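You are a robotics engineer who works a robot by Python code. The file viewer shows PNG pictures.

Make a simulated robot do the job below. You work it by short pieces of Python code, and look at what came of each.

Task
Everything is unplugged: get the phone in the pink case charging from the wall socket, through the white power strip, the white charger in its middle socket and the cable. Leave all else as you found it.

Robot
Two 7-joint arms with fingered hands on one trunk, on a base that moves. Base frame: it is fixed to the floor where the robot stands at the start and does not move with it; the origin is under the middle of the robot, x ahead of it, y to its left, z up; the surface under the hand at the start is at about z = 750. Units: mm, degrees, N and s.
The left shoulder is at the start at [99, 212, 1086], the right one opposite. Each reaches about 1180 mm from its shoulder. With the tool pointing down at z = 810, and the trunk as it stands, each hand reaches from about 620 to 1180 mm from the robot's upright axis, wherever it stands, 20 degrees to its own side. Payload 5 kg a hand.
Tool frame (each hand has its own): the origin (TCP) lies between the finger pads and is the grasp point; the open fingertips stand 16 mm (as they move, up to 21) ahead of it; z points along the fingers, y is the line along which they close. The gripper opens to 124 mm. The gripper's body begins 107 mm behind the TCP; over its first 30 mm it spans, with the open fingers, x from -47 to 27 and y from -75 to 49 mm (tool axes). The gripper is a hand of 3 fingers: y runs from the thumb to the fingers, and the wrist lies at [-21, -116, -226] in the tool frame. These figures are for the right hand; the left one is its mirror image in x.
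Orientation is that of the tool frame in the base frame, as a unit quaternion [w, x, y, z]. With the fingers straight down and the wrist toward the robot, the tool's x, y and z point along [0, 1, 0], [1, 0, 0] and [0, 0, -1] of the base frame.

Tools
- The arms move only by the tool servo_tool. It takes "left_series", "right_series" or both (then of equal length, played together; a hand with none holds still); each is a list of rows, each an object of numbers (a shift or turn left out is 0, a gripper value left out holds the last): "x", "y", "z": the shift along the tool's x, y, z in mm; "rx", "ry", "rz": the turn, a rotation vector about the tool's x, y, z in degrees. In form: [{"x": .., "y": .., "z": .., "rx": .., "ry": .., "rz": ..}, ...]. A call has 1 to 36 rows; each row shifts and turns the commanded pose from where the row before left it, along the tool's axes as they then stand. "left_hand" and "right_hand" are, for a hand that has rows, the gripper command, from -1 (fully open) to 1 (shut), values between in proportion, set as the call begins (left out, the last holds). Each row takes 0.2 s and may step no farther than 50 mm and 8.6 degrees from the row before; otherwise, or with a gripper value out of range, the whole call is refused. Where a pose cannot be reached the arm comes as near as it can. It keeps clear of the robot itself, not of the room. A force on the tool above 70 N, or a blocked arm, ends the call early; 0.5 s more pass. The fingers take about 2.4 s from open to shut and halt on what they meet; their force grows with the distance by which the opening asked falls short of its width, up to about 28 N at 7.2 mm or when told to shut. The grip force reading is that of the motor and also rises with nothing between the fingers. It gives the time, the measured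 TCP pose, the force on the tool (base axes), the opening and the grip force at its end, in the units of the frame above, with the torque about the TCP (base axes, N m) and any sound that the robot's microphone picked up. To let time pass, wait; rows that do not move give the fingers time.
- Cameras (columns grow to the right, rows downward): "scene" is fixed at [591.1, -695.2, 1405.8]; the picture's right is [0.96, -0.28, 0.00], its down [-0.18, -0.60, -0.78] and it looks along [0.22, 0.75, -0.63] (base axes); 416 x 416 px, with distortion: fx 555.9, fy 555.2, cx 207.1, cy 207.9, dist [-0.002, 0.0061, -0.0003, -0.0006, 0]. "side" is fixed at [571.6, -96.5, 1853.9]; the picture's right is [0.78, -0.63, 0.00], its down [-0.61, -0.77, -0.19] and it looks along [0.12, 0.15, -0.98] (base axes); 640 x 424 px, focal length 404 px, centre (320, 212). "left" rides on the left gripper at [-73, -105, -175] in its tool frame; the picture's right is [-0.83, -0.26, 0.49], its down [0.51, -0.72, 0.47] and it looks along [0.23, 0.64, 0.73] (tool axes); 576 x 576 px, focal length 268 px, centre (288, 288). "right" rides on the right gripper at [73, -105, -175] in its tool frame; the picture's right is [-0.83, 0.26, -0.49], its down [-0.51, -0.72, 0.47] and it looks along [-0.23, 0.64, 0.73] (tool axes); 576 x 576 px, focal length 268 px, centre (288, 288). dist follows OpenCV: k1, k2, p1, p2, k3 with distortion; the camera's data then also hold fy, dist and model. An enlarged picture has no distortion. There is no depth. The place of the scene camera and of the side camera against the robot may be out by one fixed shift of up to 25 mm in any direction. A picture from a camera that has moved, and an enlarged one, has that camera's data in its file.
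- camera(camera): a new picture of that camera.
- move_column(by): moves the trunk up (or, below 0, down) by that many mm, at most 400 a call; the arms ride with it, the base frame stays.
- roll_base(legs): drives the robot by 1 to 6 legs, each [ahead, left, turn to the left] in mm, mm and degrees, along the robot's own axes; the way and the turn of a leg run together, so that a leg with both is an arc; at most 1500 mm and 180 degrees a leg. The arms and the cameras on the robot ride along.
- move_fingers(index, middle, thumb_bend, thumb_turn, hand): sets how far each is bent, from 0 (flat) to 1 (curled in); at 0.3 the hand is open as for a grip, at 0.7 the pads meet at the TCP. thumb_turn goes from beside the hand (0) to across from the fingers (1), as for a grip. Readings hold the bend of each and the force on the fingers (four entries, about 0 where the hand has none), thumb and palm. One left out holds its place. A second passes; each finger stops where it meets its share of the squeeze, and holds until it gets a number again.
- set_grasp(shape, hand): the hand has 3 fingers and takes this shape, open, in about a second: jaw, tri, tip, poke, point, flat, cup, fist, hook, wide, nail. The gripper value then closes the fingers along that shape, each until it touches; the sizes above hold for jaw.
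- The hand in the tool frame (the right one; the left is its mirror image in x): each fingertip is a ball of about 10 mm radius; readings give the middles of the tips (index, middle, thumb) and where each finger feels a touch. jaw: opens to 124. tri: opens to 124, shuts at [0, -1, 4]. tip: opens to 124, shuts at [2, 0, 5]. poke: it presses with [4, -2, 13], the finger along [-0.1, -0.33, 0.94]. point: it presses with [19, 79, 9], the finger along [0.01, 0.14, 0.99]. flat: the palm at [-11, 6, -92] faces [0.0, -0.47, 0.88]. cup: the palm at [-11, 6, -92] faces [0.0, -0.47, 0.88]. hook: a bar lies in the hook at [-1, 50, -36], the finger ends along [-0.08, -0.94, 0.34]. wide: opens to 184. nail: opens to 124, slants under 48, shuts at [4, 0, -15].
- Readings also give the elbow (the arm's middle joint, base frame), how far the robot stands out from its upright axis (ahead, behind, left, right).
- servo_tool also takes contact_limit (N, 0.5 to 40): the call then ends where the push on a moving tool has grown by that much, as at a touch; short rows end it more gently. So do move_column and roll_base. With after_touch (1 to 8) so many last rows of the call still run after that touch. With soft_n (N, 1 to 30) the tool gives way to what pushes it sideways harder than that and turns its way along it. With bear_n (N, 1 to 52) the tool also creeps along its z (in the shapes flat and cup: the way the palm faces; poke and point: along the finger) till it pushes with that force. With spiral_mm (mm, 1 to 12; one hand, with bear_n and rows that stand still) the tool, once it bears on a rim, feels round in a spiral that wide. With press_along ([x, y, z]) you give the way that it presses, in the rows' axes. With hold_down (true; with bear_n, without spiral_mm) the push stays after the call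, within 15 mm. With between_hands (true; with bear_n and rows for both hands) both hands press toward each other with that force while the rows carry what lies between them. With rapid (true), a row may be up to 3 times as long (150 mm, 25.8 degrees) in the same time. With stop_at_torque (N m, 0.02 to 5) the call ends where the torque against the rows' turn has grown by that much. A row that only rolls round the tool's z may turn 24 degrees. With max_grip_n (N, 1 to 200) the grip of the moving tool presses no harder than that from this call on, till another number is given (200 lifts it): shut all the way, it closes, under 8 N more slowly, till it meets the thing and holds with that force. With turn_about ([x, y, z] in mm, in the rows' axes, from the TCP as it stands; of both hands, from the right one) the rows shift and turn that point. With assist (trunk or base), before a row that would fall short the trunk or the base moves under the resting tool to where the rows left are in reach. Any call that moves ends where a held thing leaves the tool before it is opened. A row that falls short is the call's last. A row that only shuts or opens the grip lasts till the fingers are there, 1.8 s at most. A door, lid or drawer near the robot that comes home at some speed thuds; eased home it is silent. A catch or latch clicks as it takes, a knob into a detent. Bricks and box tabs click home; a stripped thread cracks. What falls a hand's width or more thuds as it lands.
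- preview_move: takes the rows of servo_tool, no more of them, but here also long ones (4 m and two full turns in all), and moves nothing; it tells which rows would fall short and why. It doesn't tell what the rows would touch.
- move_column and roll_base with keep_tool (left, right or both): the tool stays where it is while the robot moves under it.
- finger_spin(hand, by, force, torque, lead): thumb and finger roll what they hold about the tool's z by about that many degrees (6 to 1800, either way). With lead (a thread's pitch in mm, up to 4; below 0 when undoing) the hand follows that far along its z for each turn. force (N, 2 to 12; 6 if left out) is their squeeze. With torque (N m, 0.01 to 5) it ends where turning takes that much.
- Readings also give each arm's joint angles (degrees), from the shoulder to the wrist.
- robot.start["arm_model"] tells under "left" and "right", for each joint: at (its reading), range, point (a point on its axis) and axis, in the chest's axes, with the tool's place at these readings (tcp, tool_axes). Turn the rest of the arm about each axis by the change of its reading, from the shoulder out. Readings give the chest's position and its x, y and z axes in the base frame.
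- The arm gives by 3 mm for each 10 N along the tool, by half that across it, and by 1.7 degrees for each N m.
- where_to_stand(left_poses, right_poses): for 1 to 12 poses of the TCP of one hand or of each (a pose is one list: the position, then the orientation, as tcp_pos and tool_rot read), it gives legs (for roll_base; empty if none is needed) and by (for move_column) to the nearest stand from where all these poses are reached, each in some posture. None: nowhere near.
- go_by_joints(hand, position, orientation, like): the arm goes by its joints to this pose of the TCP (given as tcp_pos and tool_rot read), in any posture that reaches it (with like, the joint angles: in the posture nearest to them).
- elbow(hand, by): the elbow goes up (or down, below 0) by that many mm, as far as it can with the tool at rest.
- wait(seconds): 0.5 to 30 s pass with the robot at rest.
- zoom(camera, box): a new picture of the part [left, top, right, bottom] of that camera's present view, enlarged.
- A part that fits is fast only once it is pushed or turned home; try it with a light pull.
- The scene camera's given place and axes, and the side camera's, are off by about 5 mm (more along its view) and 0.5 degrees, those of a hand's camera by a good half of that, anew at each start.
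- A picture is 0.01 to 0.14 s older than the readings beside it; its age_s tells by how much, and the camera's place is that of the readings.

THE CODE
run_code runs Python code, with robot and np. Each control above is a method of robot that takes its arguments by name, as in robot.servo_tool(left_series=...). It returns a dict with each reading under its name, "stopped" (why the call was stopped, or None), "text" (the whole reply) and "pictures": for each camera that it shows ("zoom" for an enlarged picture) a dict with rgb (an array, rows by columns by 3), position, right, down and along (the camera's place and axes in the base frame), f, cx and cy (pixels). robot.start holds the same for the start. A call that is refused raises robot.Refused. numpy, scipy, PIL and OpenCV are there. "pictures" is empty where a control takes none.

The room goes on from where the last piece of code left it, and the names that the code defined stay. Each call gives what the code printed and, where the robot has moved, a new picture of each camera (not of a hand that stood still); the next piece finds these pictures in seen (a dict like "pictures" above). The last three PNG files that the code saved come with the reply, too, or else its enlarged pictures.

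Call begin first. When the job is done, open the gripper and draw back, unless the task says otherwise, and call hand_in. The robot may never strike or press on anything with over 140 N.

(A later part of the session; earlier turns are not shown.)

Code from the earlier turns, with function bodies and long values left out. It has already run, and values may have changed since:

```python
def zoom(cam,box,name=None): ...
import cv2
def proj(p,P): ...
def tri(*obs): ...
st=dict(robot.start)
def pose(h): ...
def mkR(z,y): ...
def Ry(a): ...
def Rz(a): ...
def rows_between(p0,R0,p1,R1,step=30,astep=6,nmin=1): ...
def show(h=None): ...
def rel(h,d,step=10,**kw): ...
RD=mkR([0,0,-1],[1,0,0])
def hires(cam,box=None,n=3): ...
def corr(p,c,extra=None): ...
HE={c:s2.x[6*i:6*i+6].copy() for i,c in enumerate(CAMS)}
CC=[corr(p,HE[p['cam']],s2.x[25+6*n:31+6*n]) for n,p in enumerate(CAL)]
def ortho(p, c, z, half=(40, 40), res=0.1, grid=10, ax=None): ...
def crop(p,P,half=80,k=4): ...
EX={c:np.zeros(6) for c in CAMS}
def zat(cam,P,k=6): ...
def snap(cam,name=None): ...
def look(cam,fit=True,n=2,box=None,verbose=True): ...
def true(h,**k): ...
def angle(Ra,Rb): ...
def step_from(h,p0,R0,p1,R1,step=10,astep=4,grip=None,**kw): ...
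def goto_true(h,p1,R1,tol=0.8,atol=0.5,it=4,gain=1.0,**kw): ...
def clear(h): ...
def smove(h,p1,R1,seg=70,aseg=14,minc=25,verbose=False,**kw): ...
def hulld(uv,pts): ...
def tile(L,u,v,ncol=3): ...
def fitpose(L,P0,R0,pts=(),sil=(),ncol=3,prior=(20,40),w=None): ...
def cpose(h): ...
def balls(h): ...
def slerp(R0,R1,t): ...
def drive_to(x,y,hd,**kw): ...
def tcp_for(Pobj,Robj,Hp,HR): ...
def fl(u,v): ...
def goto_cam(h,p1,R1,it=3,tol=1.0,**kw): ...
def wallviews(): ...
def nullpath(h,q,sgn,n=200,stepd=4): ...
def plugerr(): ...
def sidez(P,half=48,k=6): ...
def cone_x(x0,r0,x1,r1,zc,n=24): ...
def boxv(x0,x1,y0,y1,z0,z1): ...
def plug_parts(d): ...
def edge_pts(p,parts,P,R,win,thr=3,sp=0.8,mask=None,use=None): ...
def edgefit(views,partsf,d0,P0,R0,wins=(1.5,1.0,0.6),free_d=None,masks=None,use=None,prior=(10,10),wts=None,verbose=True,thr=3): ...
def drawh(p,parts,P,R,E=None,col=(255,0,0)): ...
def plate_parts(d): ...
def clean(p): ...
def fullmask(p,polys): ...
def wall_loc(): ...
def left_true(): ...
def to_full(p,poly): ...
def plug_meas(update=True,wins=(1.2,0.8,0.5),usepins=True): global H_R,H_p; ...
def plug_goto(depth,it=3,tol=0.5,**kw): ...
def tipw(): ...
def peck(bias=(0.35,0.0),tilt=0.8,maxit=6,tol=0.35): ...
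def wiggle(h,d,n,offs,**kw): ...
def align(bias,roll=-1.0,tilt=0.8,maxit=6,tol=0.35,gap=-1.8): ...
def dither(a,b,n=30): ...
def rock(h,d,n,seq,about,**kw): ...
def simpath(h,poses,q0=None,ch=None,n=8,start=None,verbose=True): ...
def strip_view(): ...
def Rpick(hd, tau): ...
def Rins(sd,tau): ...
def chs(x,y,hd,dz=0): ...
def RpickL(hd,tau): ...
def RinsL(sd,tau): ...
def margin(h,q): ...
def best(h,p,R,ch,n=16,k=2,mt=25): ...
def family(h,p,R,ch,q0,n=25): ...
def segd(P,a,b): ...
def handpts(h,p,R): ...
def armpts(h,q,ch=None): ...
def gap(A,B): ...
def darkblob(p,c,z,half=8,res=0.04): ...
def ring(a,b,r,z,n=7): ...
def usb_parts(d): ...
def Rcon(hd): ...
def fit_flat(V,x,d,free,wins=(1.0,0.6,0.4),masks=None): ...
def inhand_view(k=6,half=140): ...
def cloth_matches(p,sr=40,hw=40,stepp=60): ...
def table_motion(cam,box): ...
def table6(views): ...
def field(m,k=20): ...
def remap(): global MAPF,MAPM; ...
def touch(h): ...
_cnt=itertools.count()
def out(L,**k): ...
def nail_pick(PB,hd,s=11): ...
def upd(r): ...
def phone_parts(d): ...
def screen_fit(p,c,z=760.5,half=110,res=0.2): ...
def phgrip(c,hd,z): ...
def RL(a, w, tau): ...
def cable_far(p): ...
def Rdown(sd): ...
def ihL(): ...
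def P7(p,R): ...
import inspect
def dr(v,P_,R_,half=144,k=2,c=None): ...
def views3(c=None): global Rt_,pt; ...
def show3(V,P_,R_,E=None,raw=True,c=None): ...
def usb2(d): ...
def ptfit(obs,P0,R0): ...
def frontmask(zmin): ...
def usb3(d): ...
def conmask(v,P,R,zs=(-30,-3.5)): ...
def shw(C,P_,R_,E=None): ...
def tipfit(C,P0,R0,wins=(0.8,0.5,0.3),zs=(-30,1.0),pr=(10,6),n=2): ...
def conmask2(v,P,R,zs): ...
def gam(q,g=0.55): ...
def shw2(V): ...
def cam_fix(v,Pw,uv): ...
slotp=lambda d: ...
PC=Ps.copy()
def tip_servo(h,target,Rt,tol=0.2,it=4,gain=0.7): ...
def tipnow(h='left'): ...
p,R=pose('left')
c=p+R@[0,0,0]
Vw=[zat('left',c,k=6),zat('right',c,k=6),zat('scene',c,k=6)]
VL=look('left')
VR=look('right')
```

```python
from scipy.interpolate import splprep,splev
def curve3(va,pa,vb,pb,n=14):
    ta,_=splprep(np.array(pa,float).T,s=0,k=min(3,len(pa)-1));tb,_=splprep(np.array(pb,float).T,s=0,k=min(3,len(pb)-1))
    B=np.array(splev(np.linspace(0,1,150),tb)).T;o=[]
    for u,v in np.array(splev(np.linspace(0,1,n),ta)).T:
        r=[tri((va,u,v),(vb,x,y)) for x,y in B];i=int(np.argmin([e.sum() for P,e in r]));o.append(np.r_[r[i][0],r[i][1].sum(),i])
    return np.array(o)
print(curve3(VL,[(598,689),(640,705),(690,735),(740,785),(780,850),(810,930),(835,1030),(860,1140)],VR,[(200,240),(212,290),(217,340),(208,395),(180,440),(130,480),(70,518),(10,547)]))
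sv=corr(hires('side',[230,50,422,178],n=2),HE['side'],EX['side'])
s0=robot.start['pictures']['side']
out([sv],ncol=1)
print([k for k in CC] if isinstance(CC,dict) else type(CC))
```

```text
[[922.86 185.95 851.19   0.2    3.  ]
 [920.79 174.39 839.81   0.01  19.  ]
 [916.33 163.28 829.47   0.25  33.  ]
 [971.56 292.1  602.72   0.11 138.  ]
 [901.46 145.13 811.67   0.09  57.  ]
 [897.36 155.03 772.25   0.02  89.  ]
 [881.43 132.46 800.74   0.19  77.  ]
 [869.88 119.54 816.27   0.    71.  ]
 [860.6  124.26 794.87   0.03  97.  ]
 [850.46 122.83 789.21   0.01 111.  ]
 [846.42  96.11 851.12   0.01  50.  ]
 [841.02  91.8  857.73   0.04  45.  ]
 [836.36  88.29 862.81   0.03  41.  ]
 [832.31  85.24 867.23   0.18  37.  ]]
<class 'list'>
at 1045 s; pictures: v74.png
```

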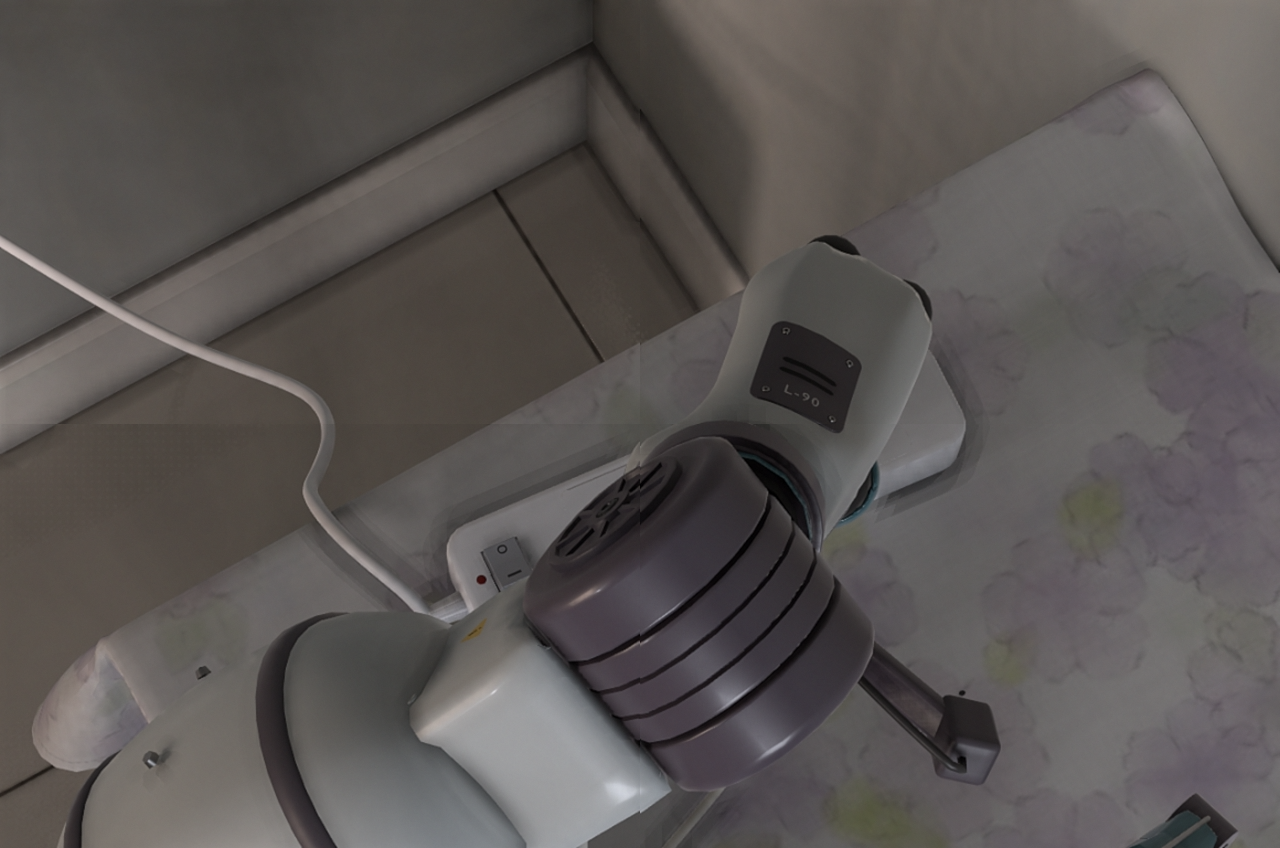

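```python
Rv=Rz(60)@RD
q=simpath('right',[(np.array([800,-130,900]),slerp(pose('right')[1],Rv,0.5)),(np.array([680,-130,900]),Rv)])
if q is not None:
    smove('right',[800,-130,900],slerp(pose('right')[1],Rv,0.5));smove('right',[680,-130,900],Rv)
p0=pose('left')[0]
r=upd(robot.elbow(hand='left',by=180));print(r['stopped'],pose('left')[0]-p0,clear('left'));show()
```

```text
[ 800 -130  900] [ 80.  29. -39. 107.  45. -74.  11.] {'cab': 705, 'items': 748, 'table': 72, 'wallL': 829} [ 415. -522.  881.]
[ 680 -130  900] [ 83.  33. -41. 113.  66. -85.  -1.] {'cab': 781, 'items': 763, 'table': 112, 'wallL': 967} [ 413. -549.  902.]
None [ 0.3 -0.2 -0.4] {'cab': 261, 'items': 215, 'table': 212, 'wallL': 421}
left p [920.2 197.8 856.7] z [ 0.06  0.23 -0.97] y [0.86 0.49 0.17] F [0.4, -0.9, -0.3] M [-0.02, 0.04, -0.02] w 0.0 g 3.5 
   j [100.2, 37.3, -65.6, 85.0, 24.1, -89.9, 66.2] el [447.4, 376.3, 1009.8] ff [0.1, 0.0, 0.0, 0.1, 0.1, 0.0]
right p [ 679.7 -128.4  899.2] z [ 0.  0. -1.] y [0.5  0.87 0.  ] F [-0.5, -0.1, -0.6] M [-0.01, 0.0, 0.01] w 27.4 g 0.1 
   j [82.1, 32.5, -40.4, 113.1, 65.2, -85.4, -1.6] el [410.7, -547.9, 897.9] ff [0.0, 0.0, 0.0, 0.0, 0.1, 0.0]
at 1057 s; pictures: scene, right, side
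```

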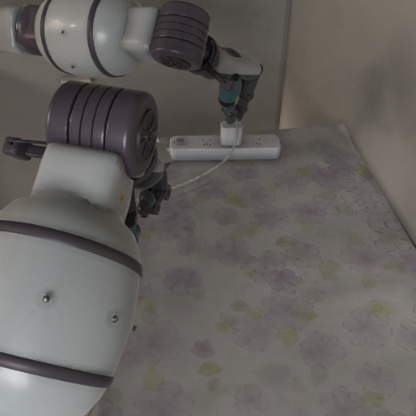

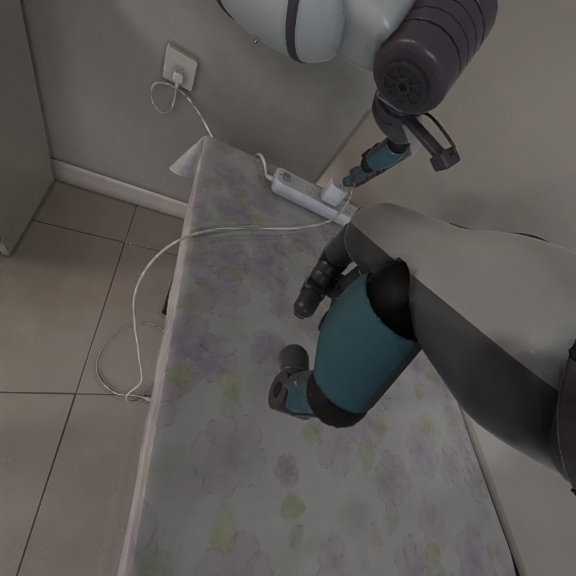

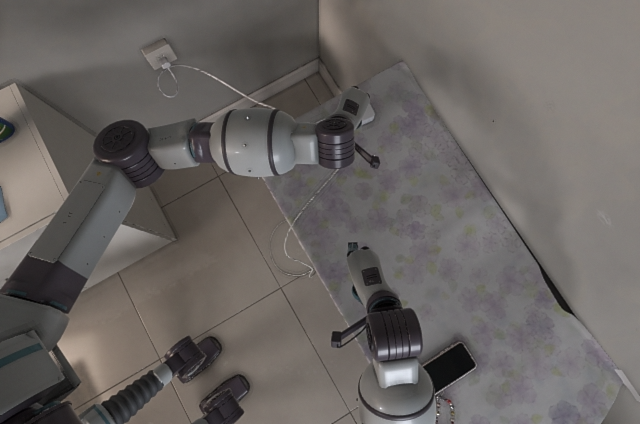

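```python
true('right')
VR2=corr(zoom('right',[120,160,360,400]),HE['right'],EX['right'])
VS2=corr(zoom('side',[240,160,400,266]),HE['side'],EX['side'])
out([gam(VR2,0.8),gam(VS2,0.8)],ncol=2)
print(VR2['rgb'].shape,VS2['rgb'].shape)
```

```text
locate right 71 med 0.096 corr [ 0.61 -2.08  1.09 -0.06  0.04 -0.01]
(576, 576, 3) (424, 640, 3)
at 1062 s; pictures: v75.png
```

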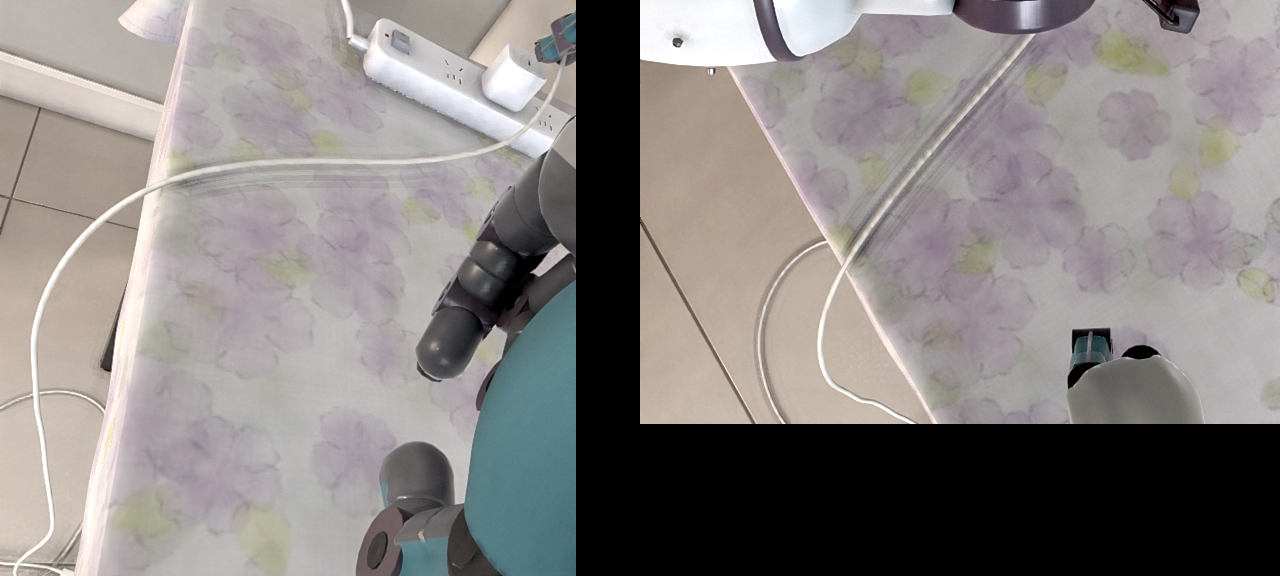

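```python
cv=curve3(VR2,[(500,146),(440,158),(360,162),(280,162),(220,168),(165,183),(115,208),(72,252),(44,300),(34,370)],VS2,[(395,33),(360,70),(320,113),(280,160),(240,215),(205,265),(185,310),(182,350),(192,383)],n=16)
print(cv)
```

```text
[[831.5   99.89 834.15  23.81   0.  ]
 [833.17 112.86 801.18   7.1    0.  ]
 [814.96 116.12 782.5    0.15  10.  ]
 [784.97 112.74 775.14   0.07  26.  ]
 [754.41 108.06 771.45   0.29  42.  ]
 [725.43 102.54 769.49   0.2   57.  ]
 [697.12  94.65 769.61   0.13  72.  ]
 [672.77  88.17 766.05   0.52  85.  ]
 [650.97  82.99 758.18   0.13  97.  ]
 [631.29  77.67 747.04   0.15 108.  ]
 [613.95  71.04 733.2    0.01 118.  ]
 [600.05  62.93 714.69   0.15 127.  ]
 [589.41  53.95 691.29   0.2  135.  ]
 [580.47  37.43 676.25   0.2  145.  ]
 [577.48  34.76 630.26   0.88 149.  ]
 [583.09  73.6  476.27   0.14 140.  ]]
at 1062 s; pictures: none, as the robot has not moved
```

```python
print([ (c.get('cam'),c['rgb'].shape) for c in CC])
sc0=[c for c in CC if c.get('cam')=='scene'][0];sd0=[c for c in CC if c.get('cam')=='side'][0]
sc1=corr(hires('scene',[130,90,310,210],n=2),HE['scene'],EX['scene']) if False else corr(zoom('scene',[130,70,310,250]),HE['scene'],EX['scene'])
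o0=ortho(sd0,(900,220),780,half=(220,160),res=0.5,grid=50);o1=ortho(sc1,(900,220),780,half=(220,160),res=0.5,grid=50);o2=ortho(VL,(900,220),780,half=(220,160),res=0.5,grid=50)
from PIL import Image
Image.fromarray(np.hstack([o0,o1,o2])).save('v%d.png'%next(_cnt))
```

```text
[('right', (1728, 1728, 3)), ('left', (1728, 1728, 3)), ('right', (1728, 1728, 3)), ('right', (1728, 1728, 3)), ('right', (1728, 1728, 3)), ('right', (1728, 1728, 3)), ('right', (1728, 1728, 3)), ('right', (1728, 1728, 3)), ('left', (1728, 1728, 3)), ('left', (1728, 1728, 3)), ('left', (1728, 1728, 3)), ('left', (1728, 1728, 3)), ('left', (1728, 1728, 3)), ('left', (1728, 1728, 3)), ('left', (1728, 1728, 3)), ('side', (848, 1280, 3)), ('scene', (832, 832, 3))]
at 1066 s; pictures: v76.png
```

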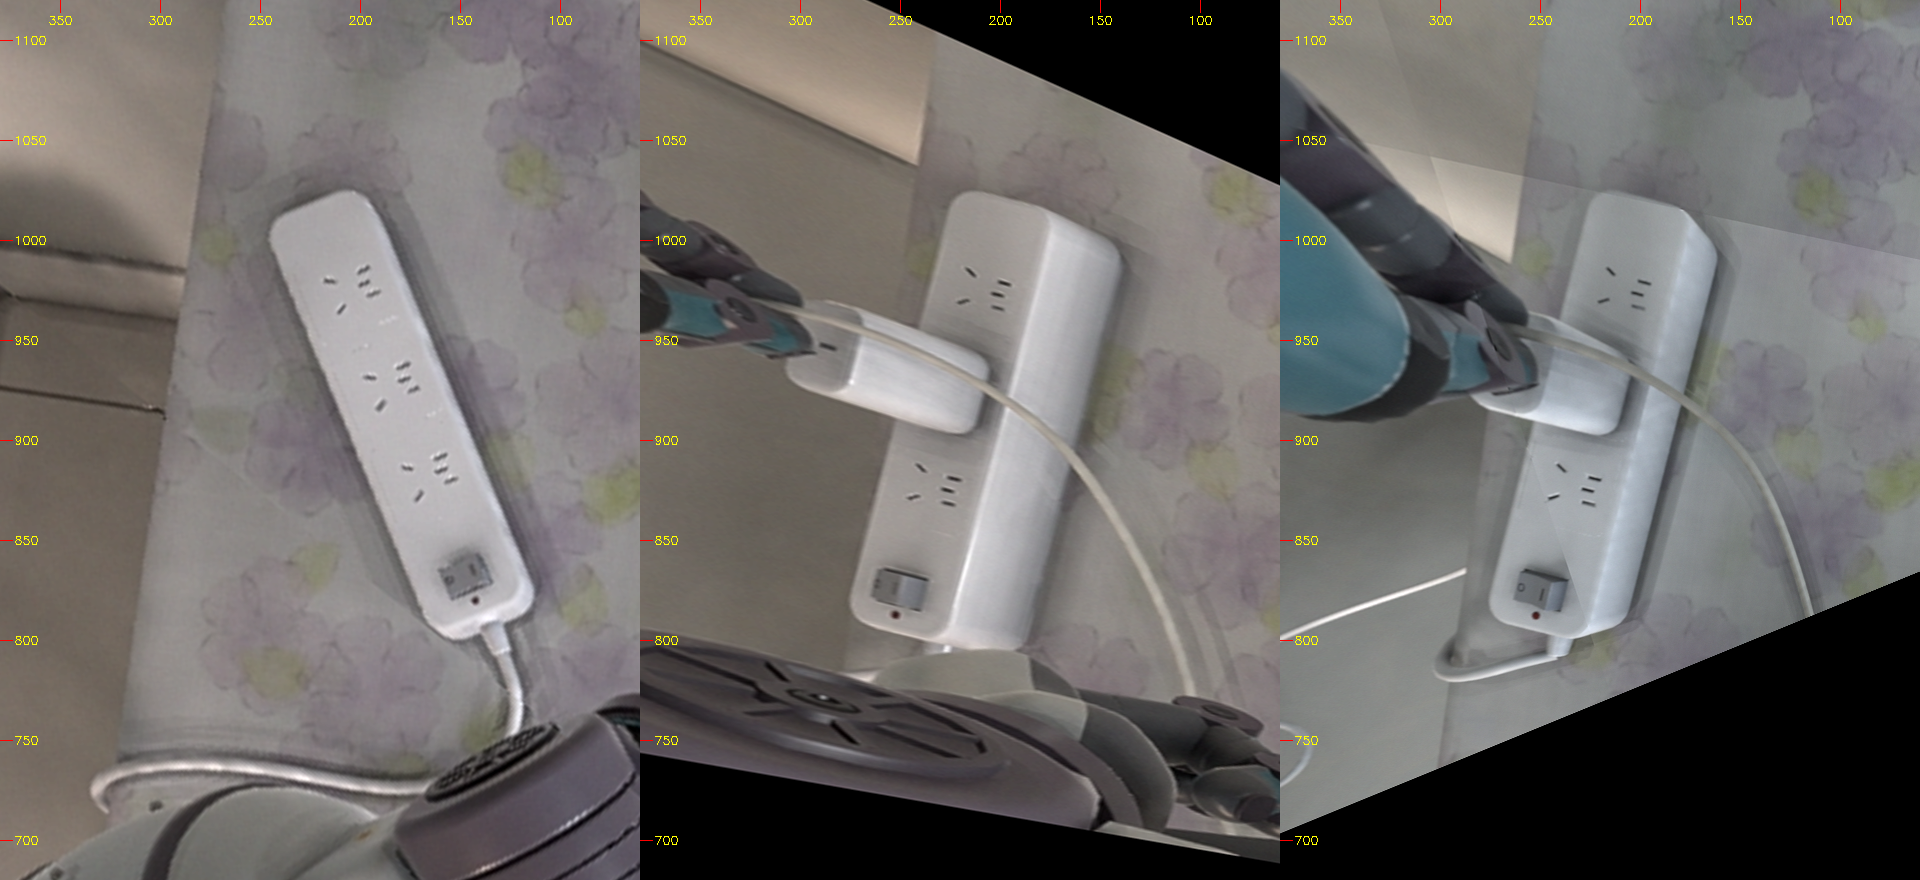

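```python
cpt=np.array([745,106.3,770.8]);tg=np.array([0.985,0.175,0]);yv=np.cross([0,0,1],tg)
Rc=mkR(np.array([0,0,-1])*np.cos(np.radians(20))+tg*np.sin(np.radians(20)),yv)
MR=np.array([1.2,-0.3,4.4]);pc=cpt-Rc@MR
q=simpath('right',[(pc+[0,-10,60],Rc),(pc,Rc)])
pl,Rl=pose('left');print('left cam',pl+Rl@[-73,-105,-175],'left wr',pl+Rl@[21,-116,-226],'right wr',pc+[0,-10,60]+Rc@[-21,-116,-226],'right cam',pc+[0,-10,60]+Rc@[73,-105,-175])
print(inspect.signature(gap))
upd(robot.set_grasp(shape='tip',hand='right'))
upd(robot.servo_tool(right_series=[{}]*2,right_hand=0.5,max_grip_n=200));print(st['right_width'],st['right_fingertips'])
```

```text
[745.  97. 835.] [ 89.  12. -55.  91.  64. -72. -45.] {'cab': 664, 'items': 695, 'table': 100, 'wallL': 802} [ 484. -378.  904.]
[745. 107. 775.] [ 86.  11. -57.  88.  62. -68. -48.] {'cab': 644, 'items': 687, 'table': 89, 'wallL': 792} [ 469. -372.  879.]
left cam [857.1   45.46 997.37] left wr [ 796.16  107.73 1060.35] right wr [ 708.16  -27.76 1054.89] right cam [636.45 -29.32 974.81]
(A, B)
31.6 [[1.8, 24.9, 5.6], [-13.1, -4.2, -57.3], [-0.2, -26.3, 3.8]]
at 1073 s; pictures: scene, right, side
```

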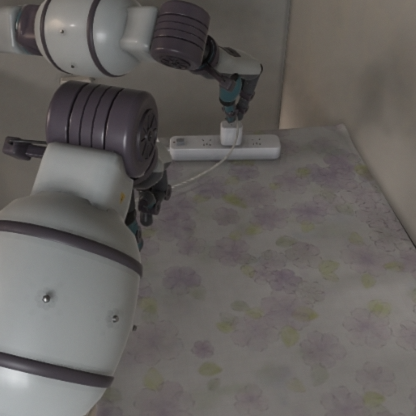

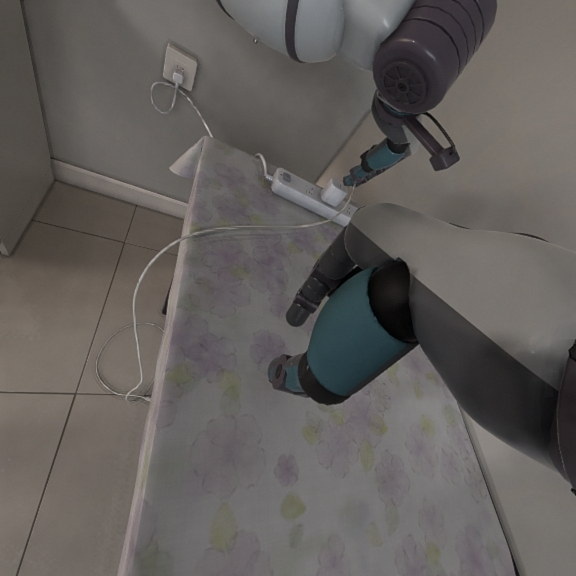

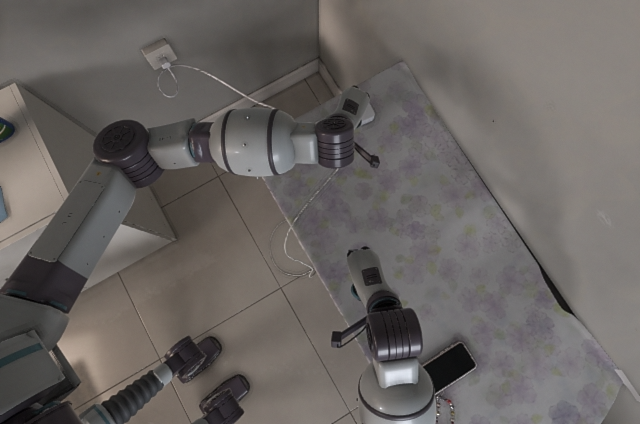

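```python
smove('right',pc+[-20,-70,45],Rc,step=12);smove('right',pc+[0,0,30],Rc,step=10,contact_limit=4)
pr,Rr=true('right');print(pr-pc)
v=zat('right',cpt,k=4)
def drawpts(v,Ps,col=(255,0,0),r=3):
    q=dict(v);im=np.ascontiguousarray(v['rgb']).copy()
    for P in Ps:
        u,w=proj(v,np.array(P,float));cv2.circle(im,(int(u),int(w)),r,col,-1)
    q['rgb']=im;return q
out([drawpts(gam(v,0.8),cv[2:10,:3])],ncol=1)
```

```text
locate right 51 med 0.084 corr [-0.24 -2.13  0.29 -0.12 -0.1  -0.01]
[ 0.51 -2.95 29.4 ]
at 1087 s; pictures: scene, right, side, v77.png
```

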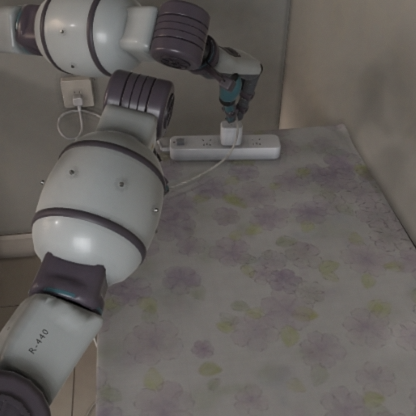

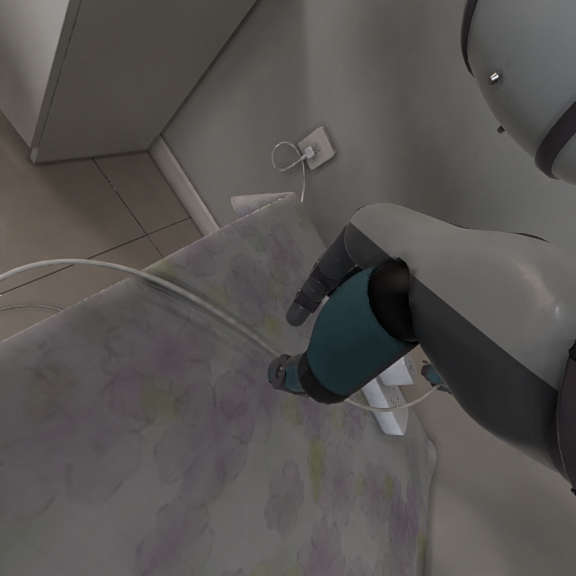

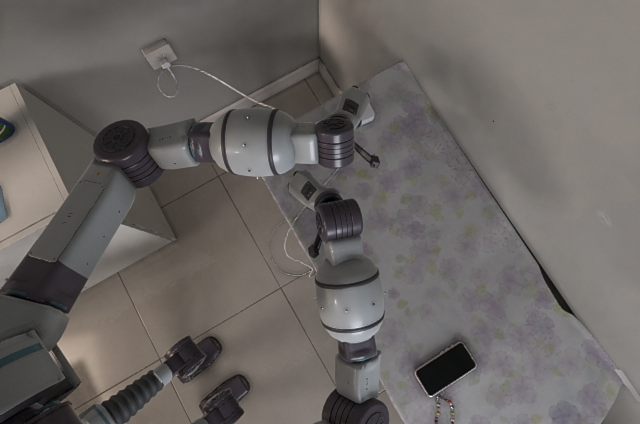

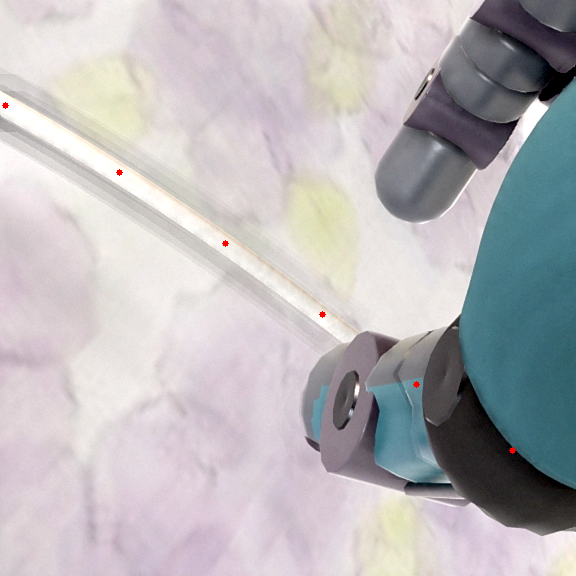

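```python
pc=cpt-Rc@[1.2,-0.3,3.0]
pr,Rr=goto_true('right',pc,Rc,tol=1.0,it=2,step=5,contact_limit=3)
r=upd(robot.servo_tool(right_series=[{}]*8,right_hand=1.0,max_grip_n=10));show('right');print(touch('right'),st['right_fingertips'])
v=zat('right',cpt,k=6);out([gam(v,0.8)],ncol=1)
```

```text
right err [  0.05   3.21 -30.82] 0.31
  right err [-1.65 -1.54 -0.4 ] 0.28
  right err [0.74 0.91 0.2 ] 0.35
right p [743.5 109.7 774.3] z [ 0.33  0.06 -0.94] y [-0.18  0.98  0.  ] F [0.1, 0.0, -0.9] M [0.0, 0.02, -0.03] w 0.0 g 10.1 
   j [85.7, 10.7, -57.2, 87.4, 62.0, -68.4, -47.9] el [468.8, -371.1, 883.1] ff [0.1, 0.0, 0.0, 0.1, 0.1, 0.0]
[] [[4.7, 6.6, 6.5], [-12.9, -2.9, -71.1], [1.3, -8.8, 3.8]]
at 1101 s; pictures: scene, right, side, v78.png
```

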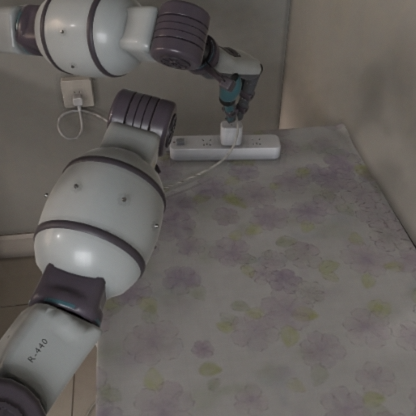

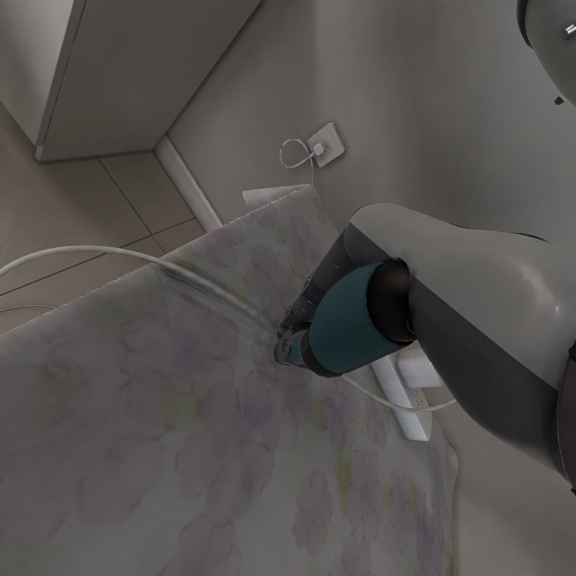

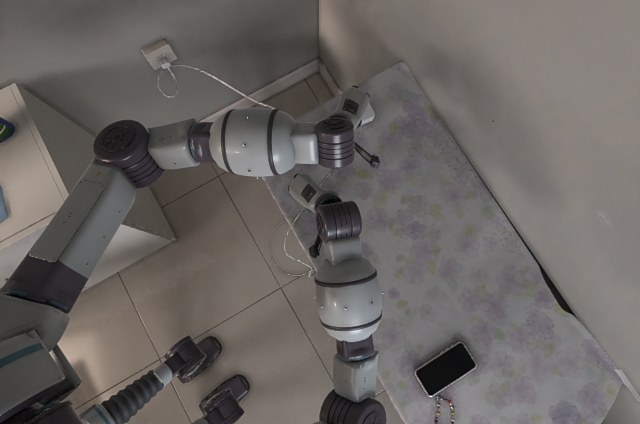

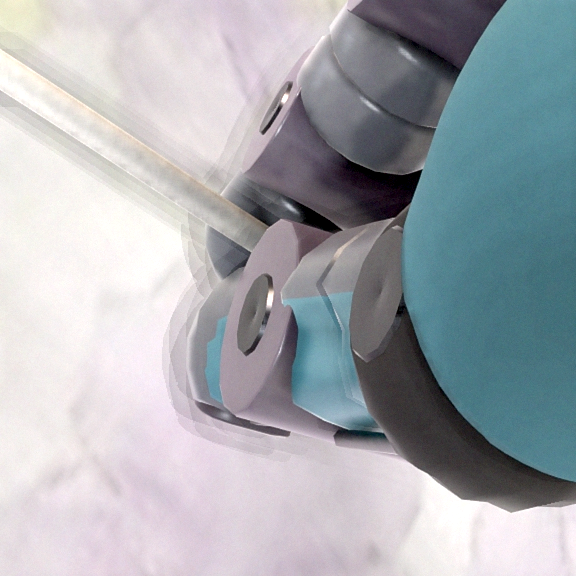

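```python
def span(): return [gam(zat('scene',np.array([850,130,790.]),k=4),0.8),gam(snap('left'),0.8)]
L=span()
rel('right',[28,5,8],step=6);L+=span()
out(L,ncol=2);print(st['right_fingertips'],st['right_ft_force'],st['left_ft_force'])
```

```text
[[4.7, 6.6, 6.5], [-12.9, -2.9, -71.1], [1.3, -8.8, 3.8]] [-0.3, 0.6, 0.4] [-0.6, 0.5, 0.8]
at 1106 s; pictures: scene, right, side, v79.png
```

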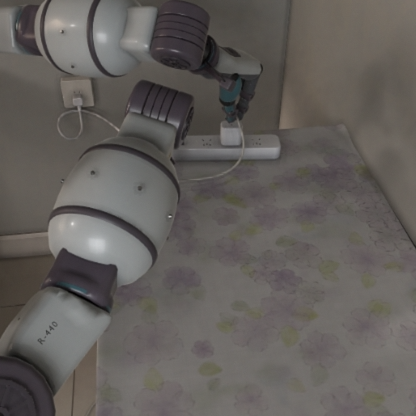

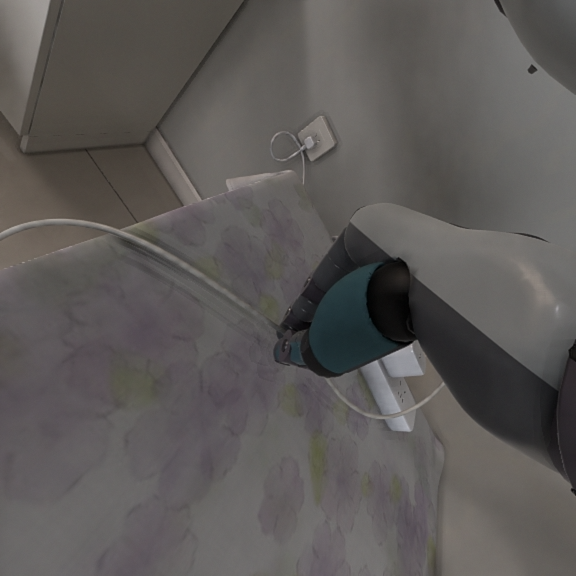

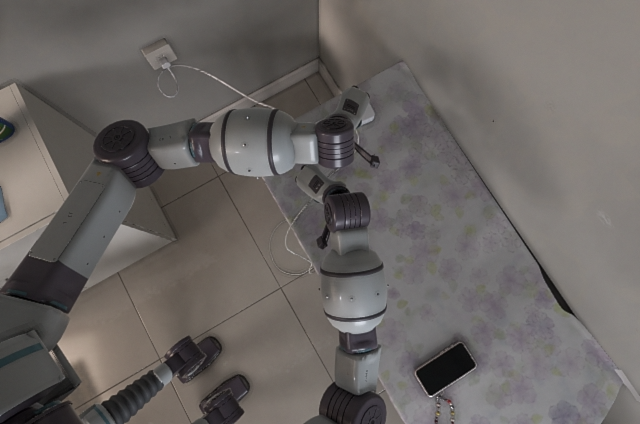

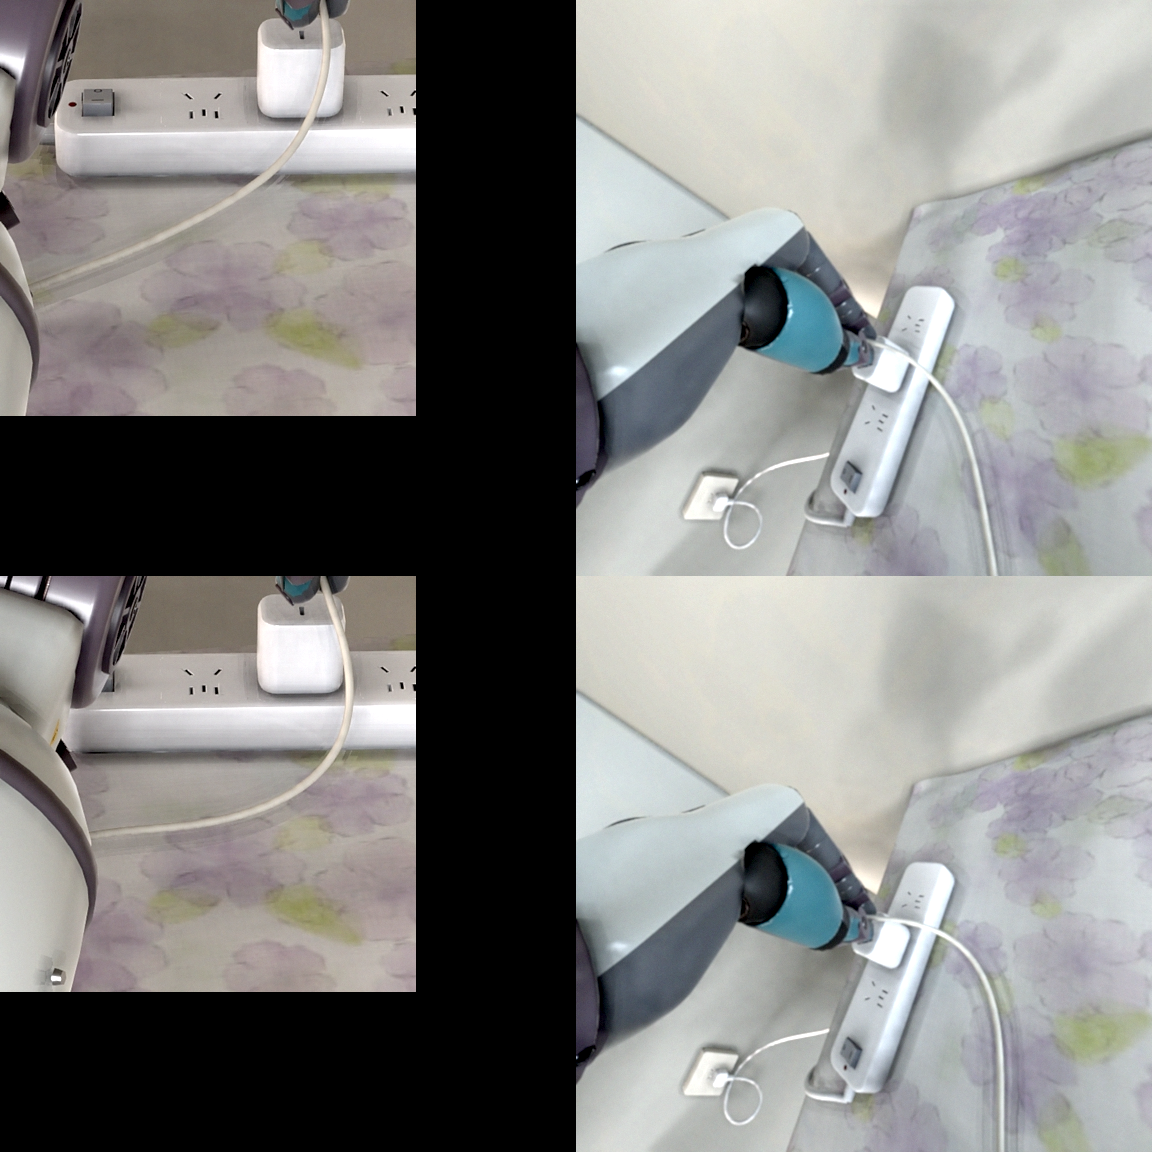

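```python
def move2(pl,Rl,pr,Rr,step=12,astep=3,**kw):
    a0,A0=pose('left');b0,B0=pose('right');pl=np.array(pl,float);pr=np.array(pr,float)
    n=int(np.ceil(max(np.linalg.norm(pl-a0)/step,np.linalg.norm(pr-b0)/step,angle(A0,Rl)/astep,angle(B0,Rr)/astep,1)))
    L=rows_between(a0,A0,pl,Rl,1e5,1e5,nmin=n);Rr_=rows_between(b0,B0,pr,Rr,1e5,1e5,nmin=n)
    for i in range(0,n,12):
        r=upd(robot.servo_tool(left_series=L[i:i+12],right_series=Rr_[i:i+12],**kw))
        if r['stopped']: print('STOPPED',r['stopped']);return False
    print('err',(pose('left')[0]-pl).round(1),(pose('right')[0]-pr).round(1),clear('left'),clear('right'));return True
upd(robot.servo_tool(left_series=[{}]*3,left_hand=1.0,max_grip_n=10));print(st['left_fingertips'],st['left_gripper_force'])
pl,Rl=pose('left');pr,Rr=pose('right')
Rl2=Rz(-20)@Rl
simpath('left',[(np.array([930,170,900]),Rl),(np.array([1010,-40,880]),Rl2)])
simpath('right',[(np.array([790,40,830]),Rr),(np.array([900,-215,820]),Rr)])
for nm,p,R,s in(('l',np.array([1010,-40,880]),Rl2,-1),('r',np.array([900,-215,820]),Rr,1)): print(nm,p+R@[73*s,-105,-175],p+R@[-21*s,-116,-226])
```

```text
[[-3.0, 6.1, 5.9], [12.7, -3.2, -67.7], [4.1, -5.7, 3.9]] 4.5
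[930 170 900] [103.  34. -65.  84.  25. -93.  65.] {'cab': 264, 'items': 217, 'table': 215, 'wallL': 420} [ 469.  358. 1027.]
[1010  -40  880] [107.  15. -69.  66.  25. -78.  54.] {'cab': 300, 'items': 246, 'table': 235, 'wallL': 451} [ 531.  208. 1033.]
[790  40 830] [ 89.  15. -53.  87.  69. -72. -53.] {'cab': 666, 'items': 709, 'table': 95, 'wallL': 791} [ 482. -407.  909.]
[ 900 -215  820] [ 91.  27. -44.  70.  84. -77. -80.] {'cab': 766, 'items': 763, 'table': 109, 'wallL': 884} [ 464. -508.  943.]
l [ 898.6  -161.57 1020.67] [ 862.63  -82.21 1083.65]
r [ 791.97 -342.31  958.21] [ 863.41 -341.01 1038.53]
at 1110 s; pictures: scene, side
```

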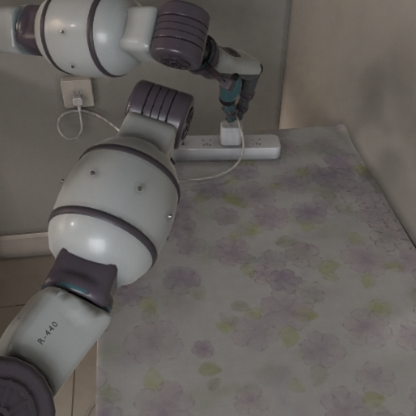

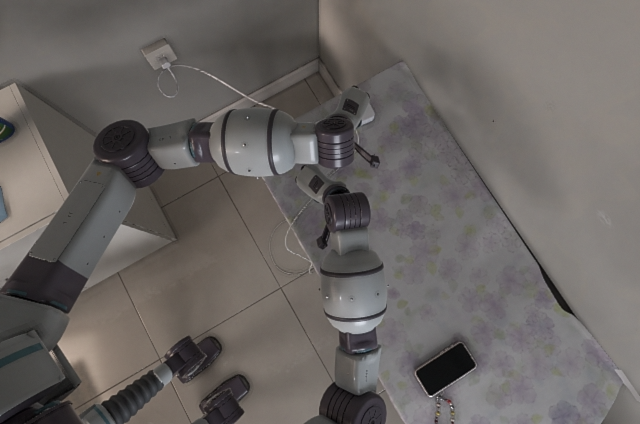

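```python
move2([925,175,900],Rl,[780,70,830],Rr)
move2([1010,-50,880],Rl2,[905,-195,825],Rz(20)@Rr)
show()
```

```text
err [0.7 0.3 1. ] [ 1.1 -0.6  1.6] {'cab': 288, 'items': 233, 'table': 244, 'wallL': 435} {'cab': 707, 'items': 740, 'table': 106, 'wallL': 827}
err [-1.8 -2.  -1.3] [-1.   0.7  0.2] {'cab': 385, 'items': 319, 'table': 233, 'wallL': 589} {'cab': 821, 'items': 763, 'table': 163, 'wallL': 1070}
left p [1008.2  -52.   878.7] z [ 0.13  0.19 -0.97] y [0.97 0.17 0.17] F [-0.3, 0.3, -0.8] M [0.02, 0.03, 0.01] w 0.0 g 3.6 
   j [106.5, 14.0, -68.6, 64.6, 24.8, -78.3, 54.3] el [531.6, 195.9, 1030.2] ff [0.4, 0.0, 0.1, 0.1, 0.1, 0.0]
right p [ 904.  -194.3  825.2] z [ 0.29  0.18 -0.94] y [-0.5   0.86  0.01] F [-0.5, 0.1, 0.4] M [0.05, 0.06, -0.03] w 0.0 g 9.8 
   j [96.4, 21.1, -44.8, 56.8, 89.5, -89.2, -101.3] el [495.3, -459.6, 973.5] ff [0.0, 0.0, 0.0, 0.0, 0.1, 0.1]
at 1123 s; pictures: scene, right, left, side
```

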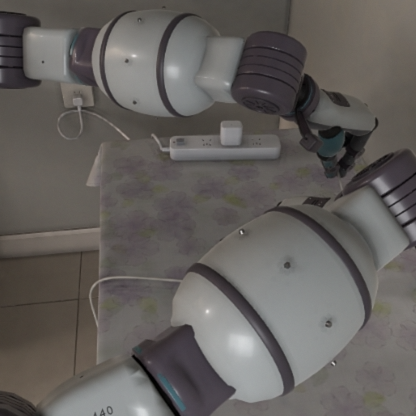

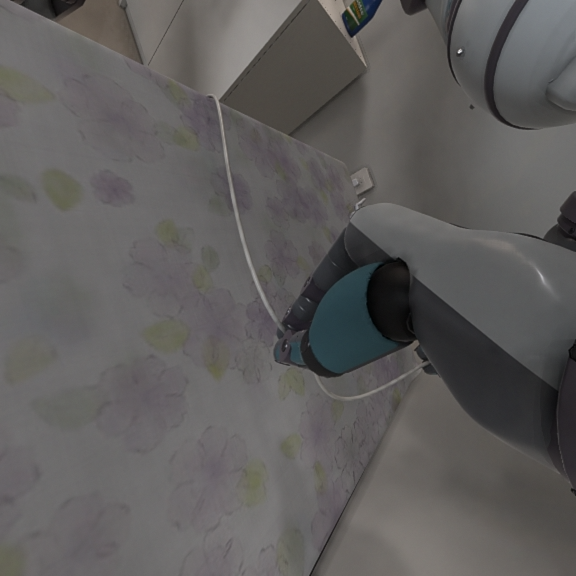

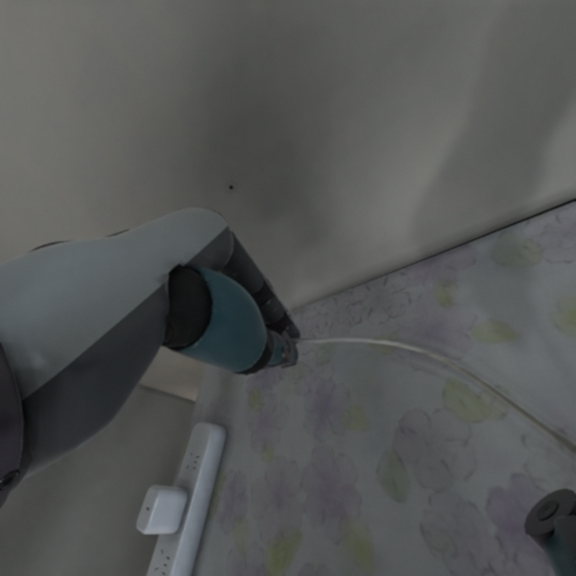

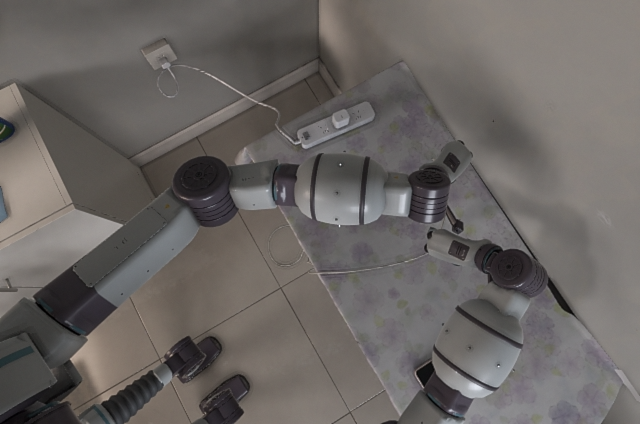

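```python
pr,Rr=pose('right');pl,Rl=pose('left')
move2(pl+[-10,-10,-35],Rl,[905,-195,773],Rr)
upd(robot.servo_tool(right_series=[{}]*5,right_hand=0.4,max_grip_n=200))
rel('right',[0,0,70],step=12)
Rv=Rz(70)@RD
simpath('right',[(np.array([700,-200,880]),Rv)])
smove('right',[700,-200,880],Rv)
show()
```

```text
err [2.3 1.5 1.6] [ 0.8 -0.9 -1.6] {'cab': 378, 'items': 317, 'table': 209, 'wallL': 588} {'cab': 820, 'items': 763, 'table': 135, 'wallL': 1071}
MISS right 3.5 0.0
[ 700 -200  880] [ 83.  40. -42. 107.  78. -81. -19.] {'cab': 820, 'items': 763, 'table': 142, 'wallL': 1074} [ 389. -599.  928.]
left p [1000.4  -60.5  845.3] z [ 0.13  0.19 -0.97] y [0.97 0.17 0.17] F [0.1, 0.2, 0.2] M [-0.03, -0.01, -0.06] w 0.0 g 4.5 
   j [104.9, 13.8, -70.1, 65.3, 23.6, -77.6, 56.6] el [527.1, 197.5, 1015.8] ff [0.0, 0.1, 0.0, 0.0, 0.1, 0.1]
right p [ 699.  -201.3  878.7] z [ 0.  0. -1.] y [0.34 0.94 0.  ] F [0.1, 0.9, -0.5] M [0.05, -0.02, 0.03] w 39.5 g 0.0 
   j [83.4, 40.5, -42.0, 107.2, 78.2, -80.2, -19.3] el [391.8, -600.8, 928.8] ff [0.0, 0.0, 0.0, 0.0, 0.0, 0.0]
at 1137 s; pictures: scene, right, left, side
```

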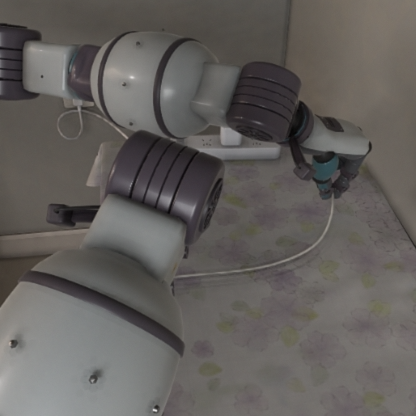

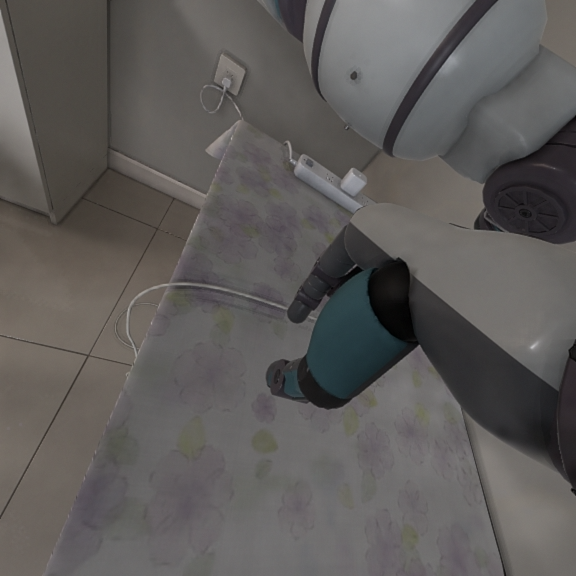

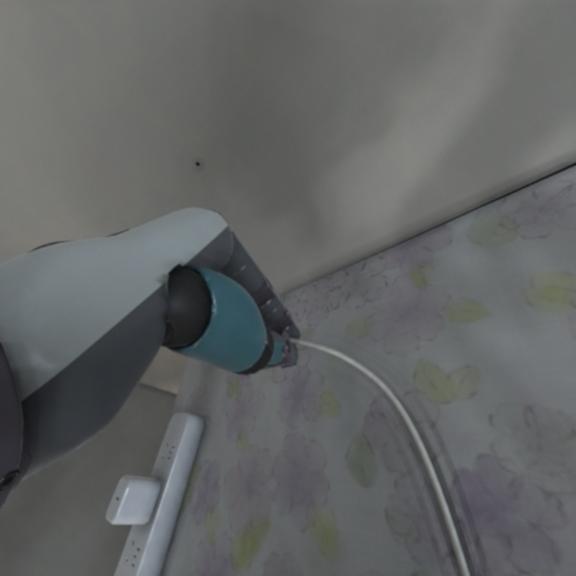

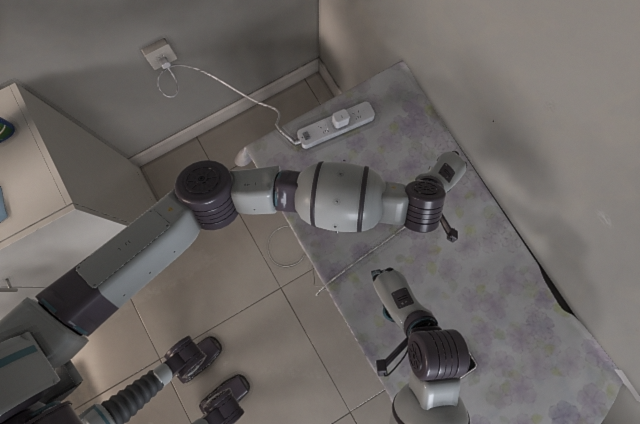

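```python
pl,Rl=pose('left')
Rl3=Ry(-20)@RD;pl3=np.array([880,90,1070.])
Rr3=mkR([0.15,0.9,-0.4],[0.93,-0.25,-0.25]);pr3=np.array([770,-110,960.])
print(Rr3)
a=simpath('left',[(pl3,Rl3)]);b=simpath('right',[(np.array([720,-200,940]),slerp(pose('right')[1],Rr3,0.5)),(pr3,Rr3),(np.array([800,20,920]),Rr3)])
```

```text
[[ 0.33  0.93  0.15]
 [ 0.34 -0.26  0.9 ]
 [ 0.88 -0.25 -0.4 ]]
[ 880.   90. 1070.] [107.  44. -57. 104.  39. -77.  50.] {'cab': 276, 'items': 197, 'table': 223, 'wallL': 377} [ 432.  423. 1068.]
[ 720 -200  940] [ 74.  43. -29. 109.  79. -67.  27.] {'cab': 820, 'items': 763, 'table': 155, 'wallL': 1089} [ 342. -622.  895.]
[ 770. -110.  960.] [ 66.  29. -26. 116.  44. -66.  91.] {'cab': 820, 'items': 763, 'table': 118, 'wallL': 1019} [ 341. -526.  810.]
[800  20 920] [ 69.  16. -34. 107.  31. -63.  94.] {'cab': 750, 'items': 763, 'table': 86, 'wallL': 886} [ 377. -423.  791.]
at 1137 s; pictures: none, as the robot has not moved
```

```python
smove('left',pl3,Rl3,step=14,astep=3)
smove('right',[720,-200,940],slerp(pose('right')[1],Rr3,0.5));smove('right',pr3,Rr3)
show()
EX['left']=np.zeros(6);EX['right']=np.zeros(6)
VR=corr(hires('right',n=2),HE['right'],EX['right']);VL=corr(hires('left',n=2),HE['left'],EX['left'])
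out([gam(VR,0.8)],ncol=1);out([gam(VL,0.8)],ncol=1)
```

```text
left p [ 880.1   89.7 1068.3] z [ 0.34 -0.   -0.94] y [ 0.94 -0.    0.34] F [-0.3, -0.2, -0.3] M [0.04, 0.02, 0.01] w 0.0 g 4.8 
   j [106.7, 43.9, -56.9, 103.8, 38.8, -76.9, 50.0] el [430.5, 422.4, 1067.6] ff [0.1, 0.0, 0.0, 0.0, 0.1, 0.0]
right p [ 770.1 -111.6  958.5] z [ 0.15  0.9  -0.4 ] y [ 0.93 -0.26 -0.25] F [-0.1, 0.0, 1.0] M [0.03, 0.02, -0.02] w 39.5 g 0.1 
   j [65.7, 28.4, -25.3, 115.6, 44.4, -65.4, 90.8] el [339.5, -524.0, 811.0] ff [0.1, 0.0, 0.0, 0.0, 0.0, 0.1]
at 1158 s; pictures: scene, right, left, side, v80.png, v81.png
```

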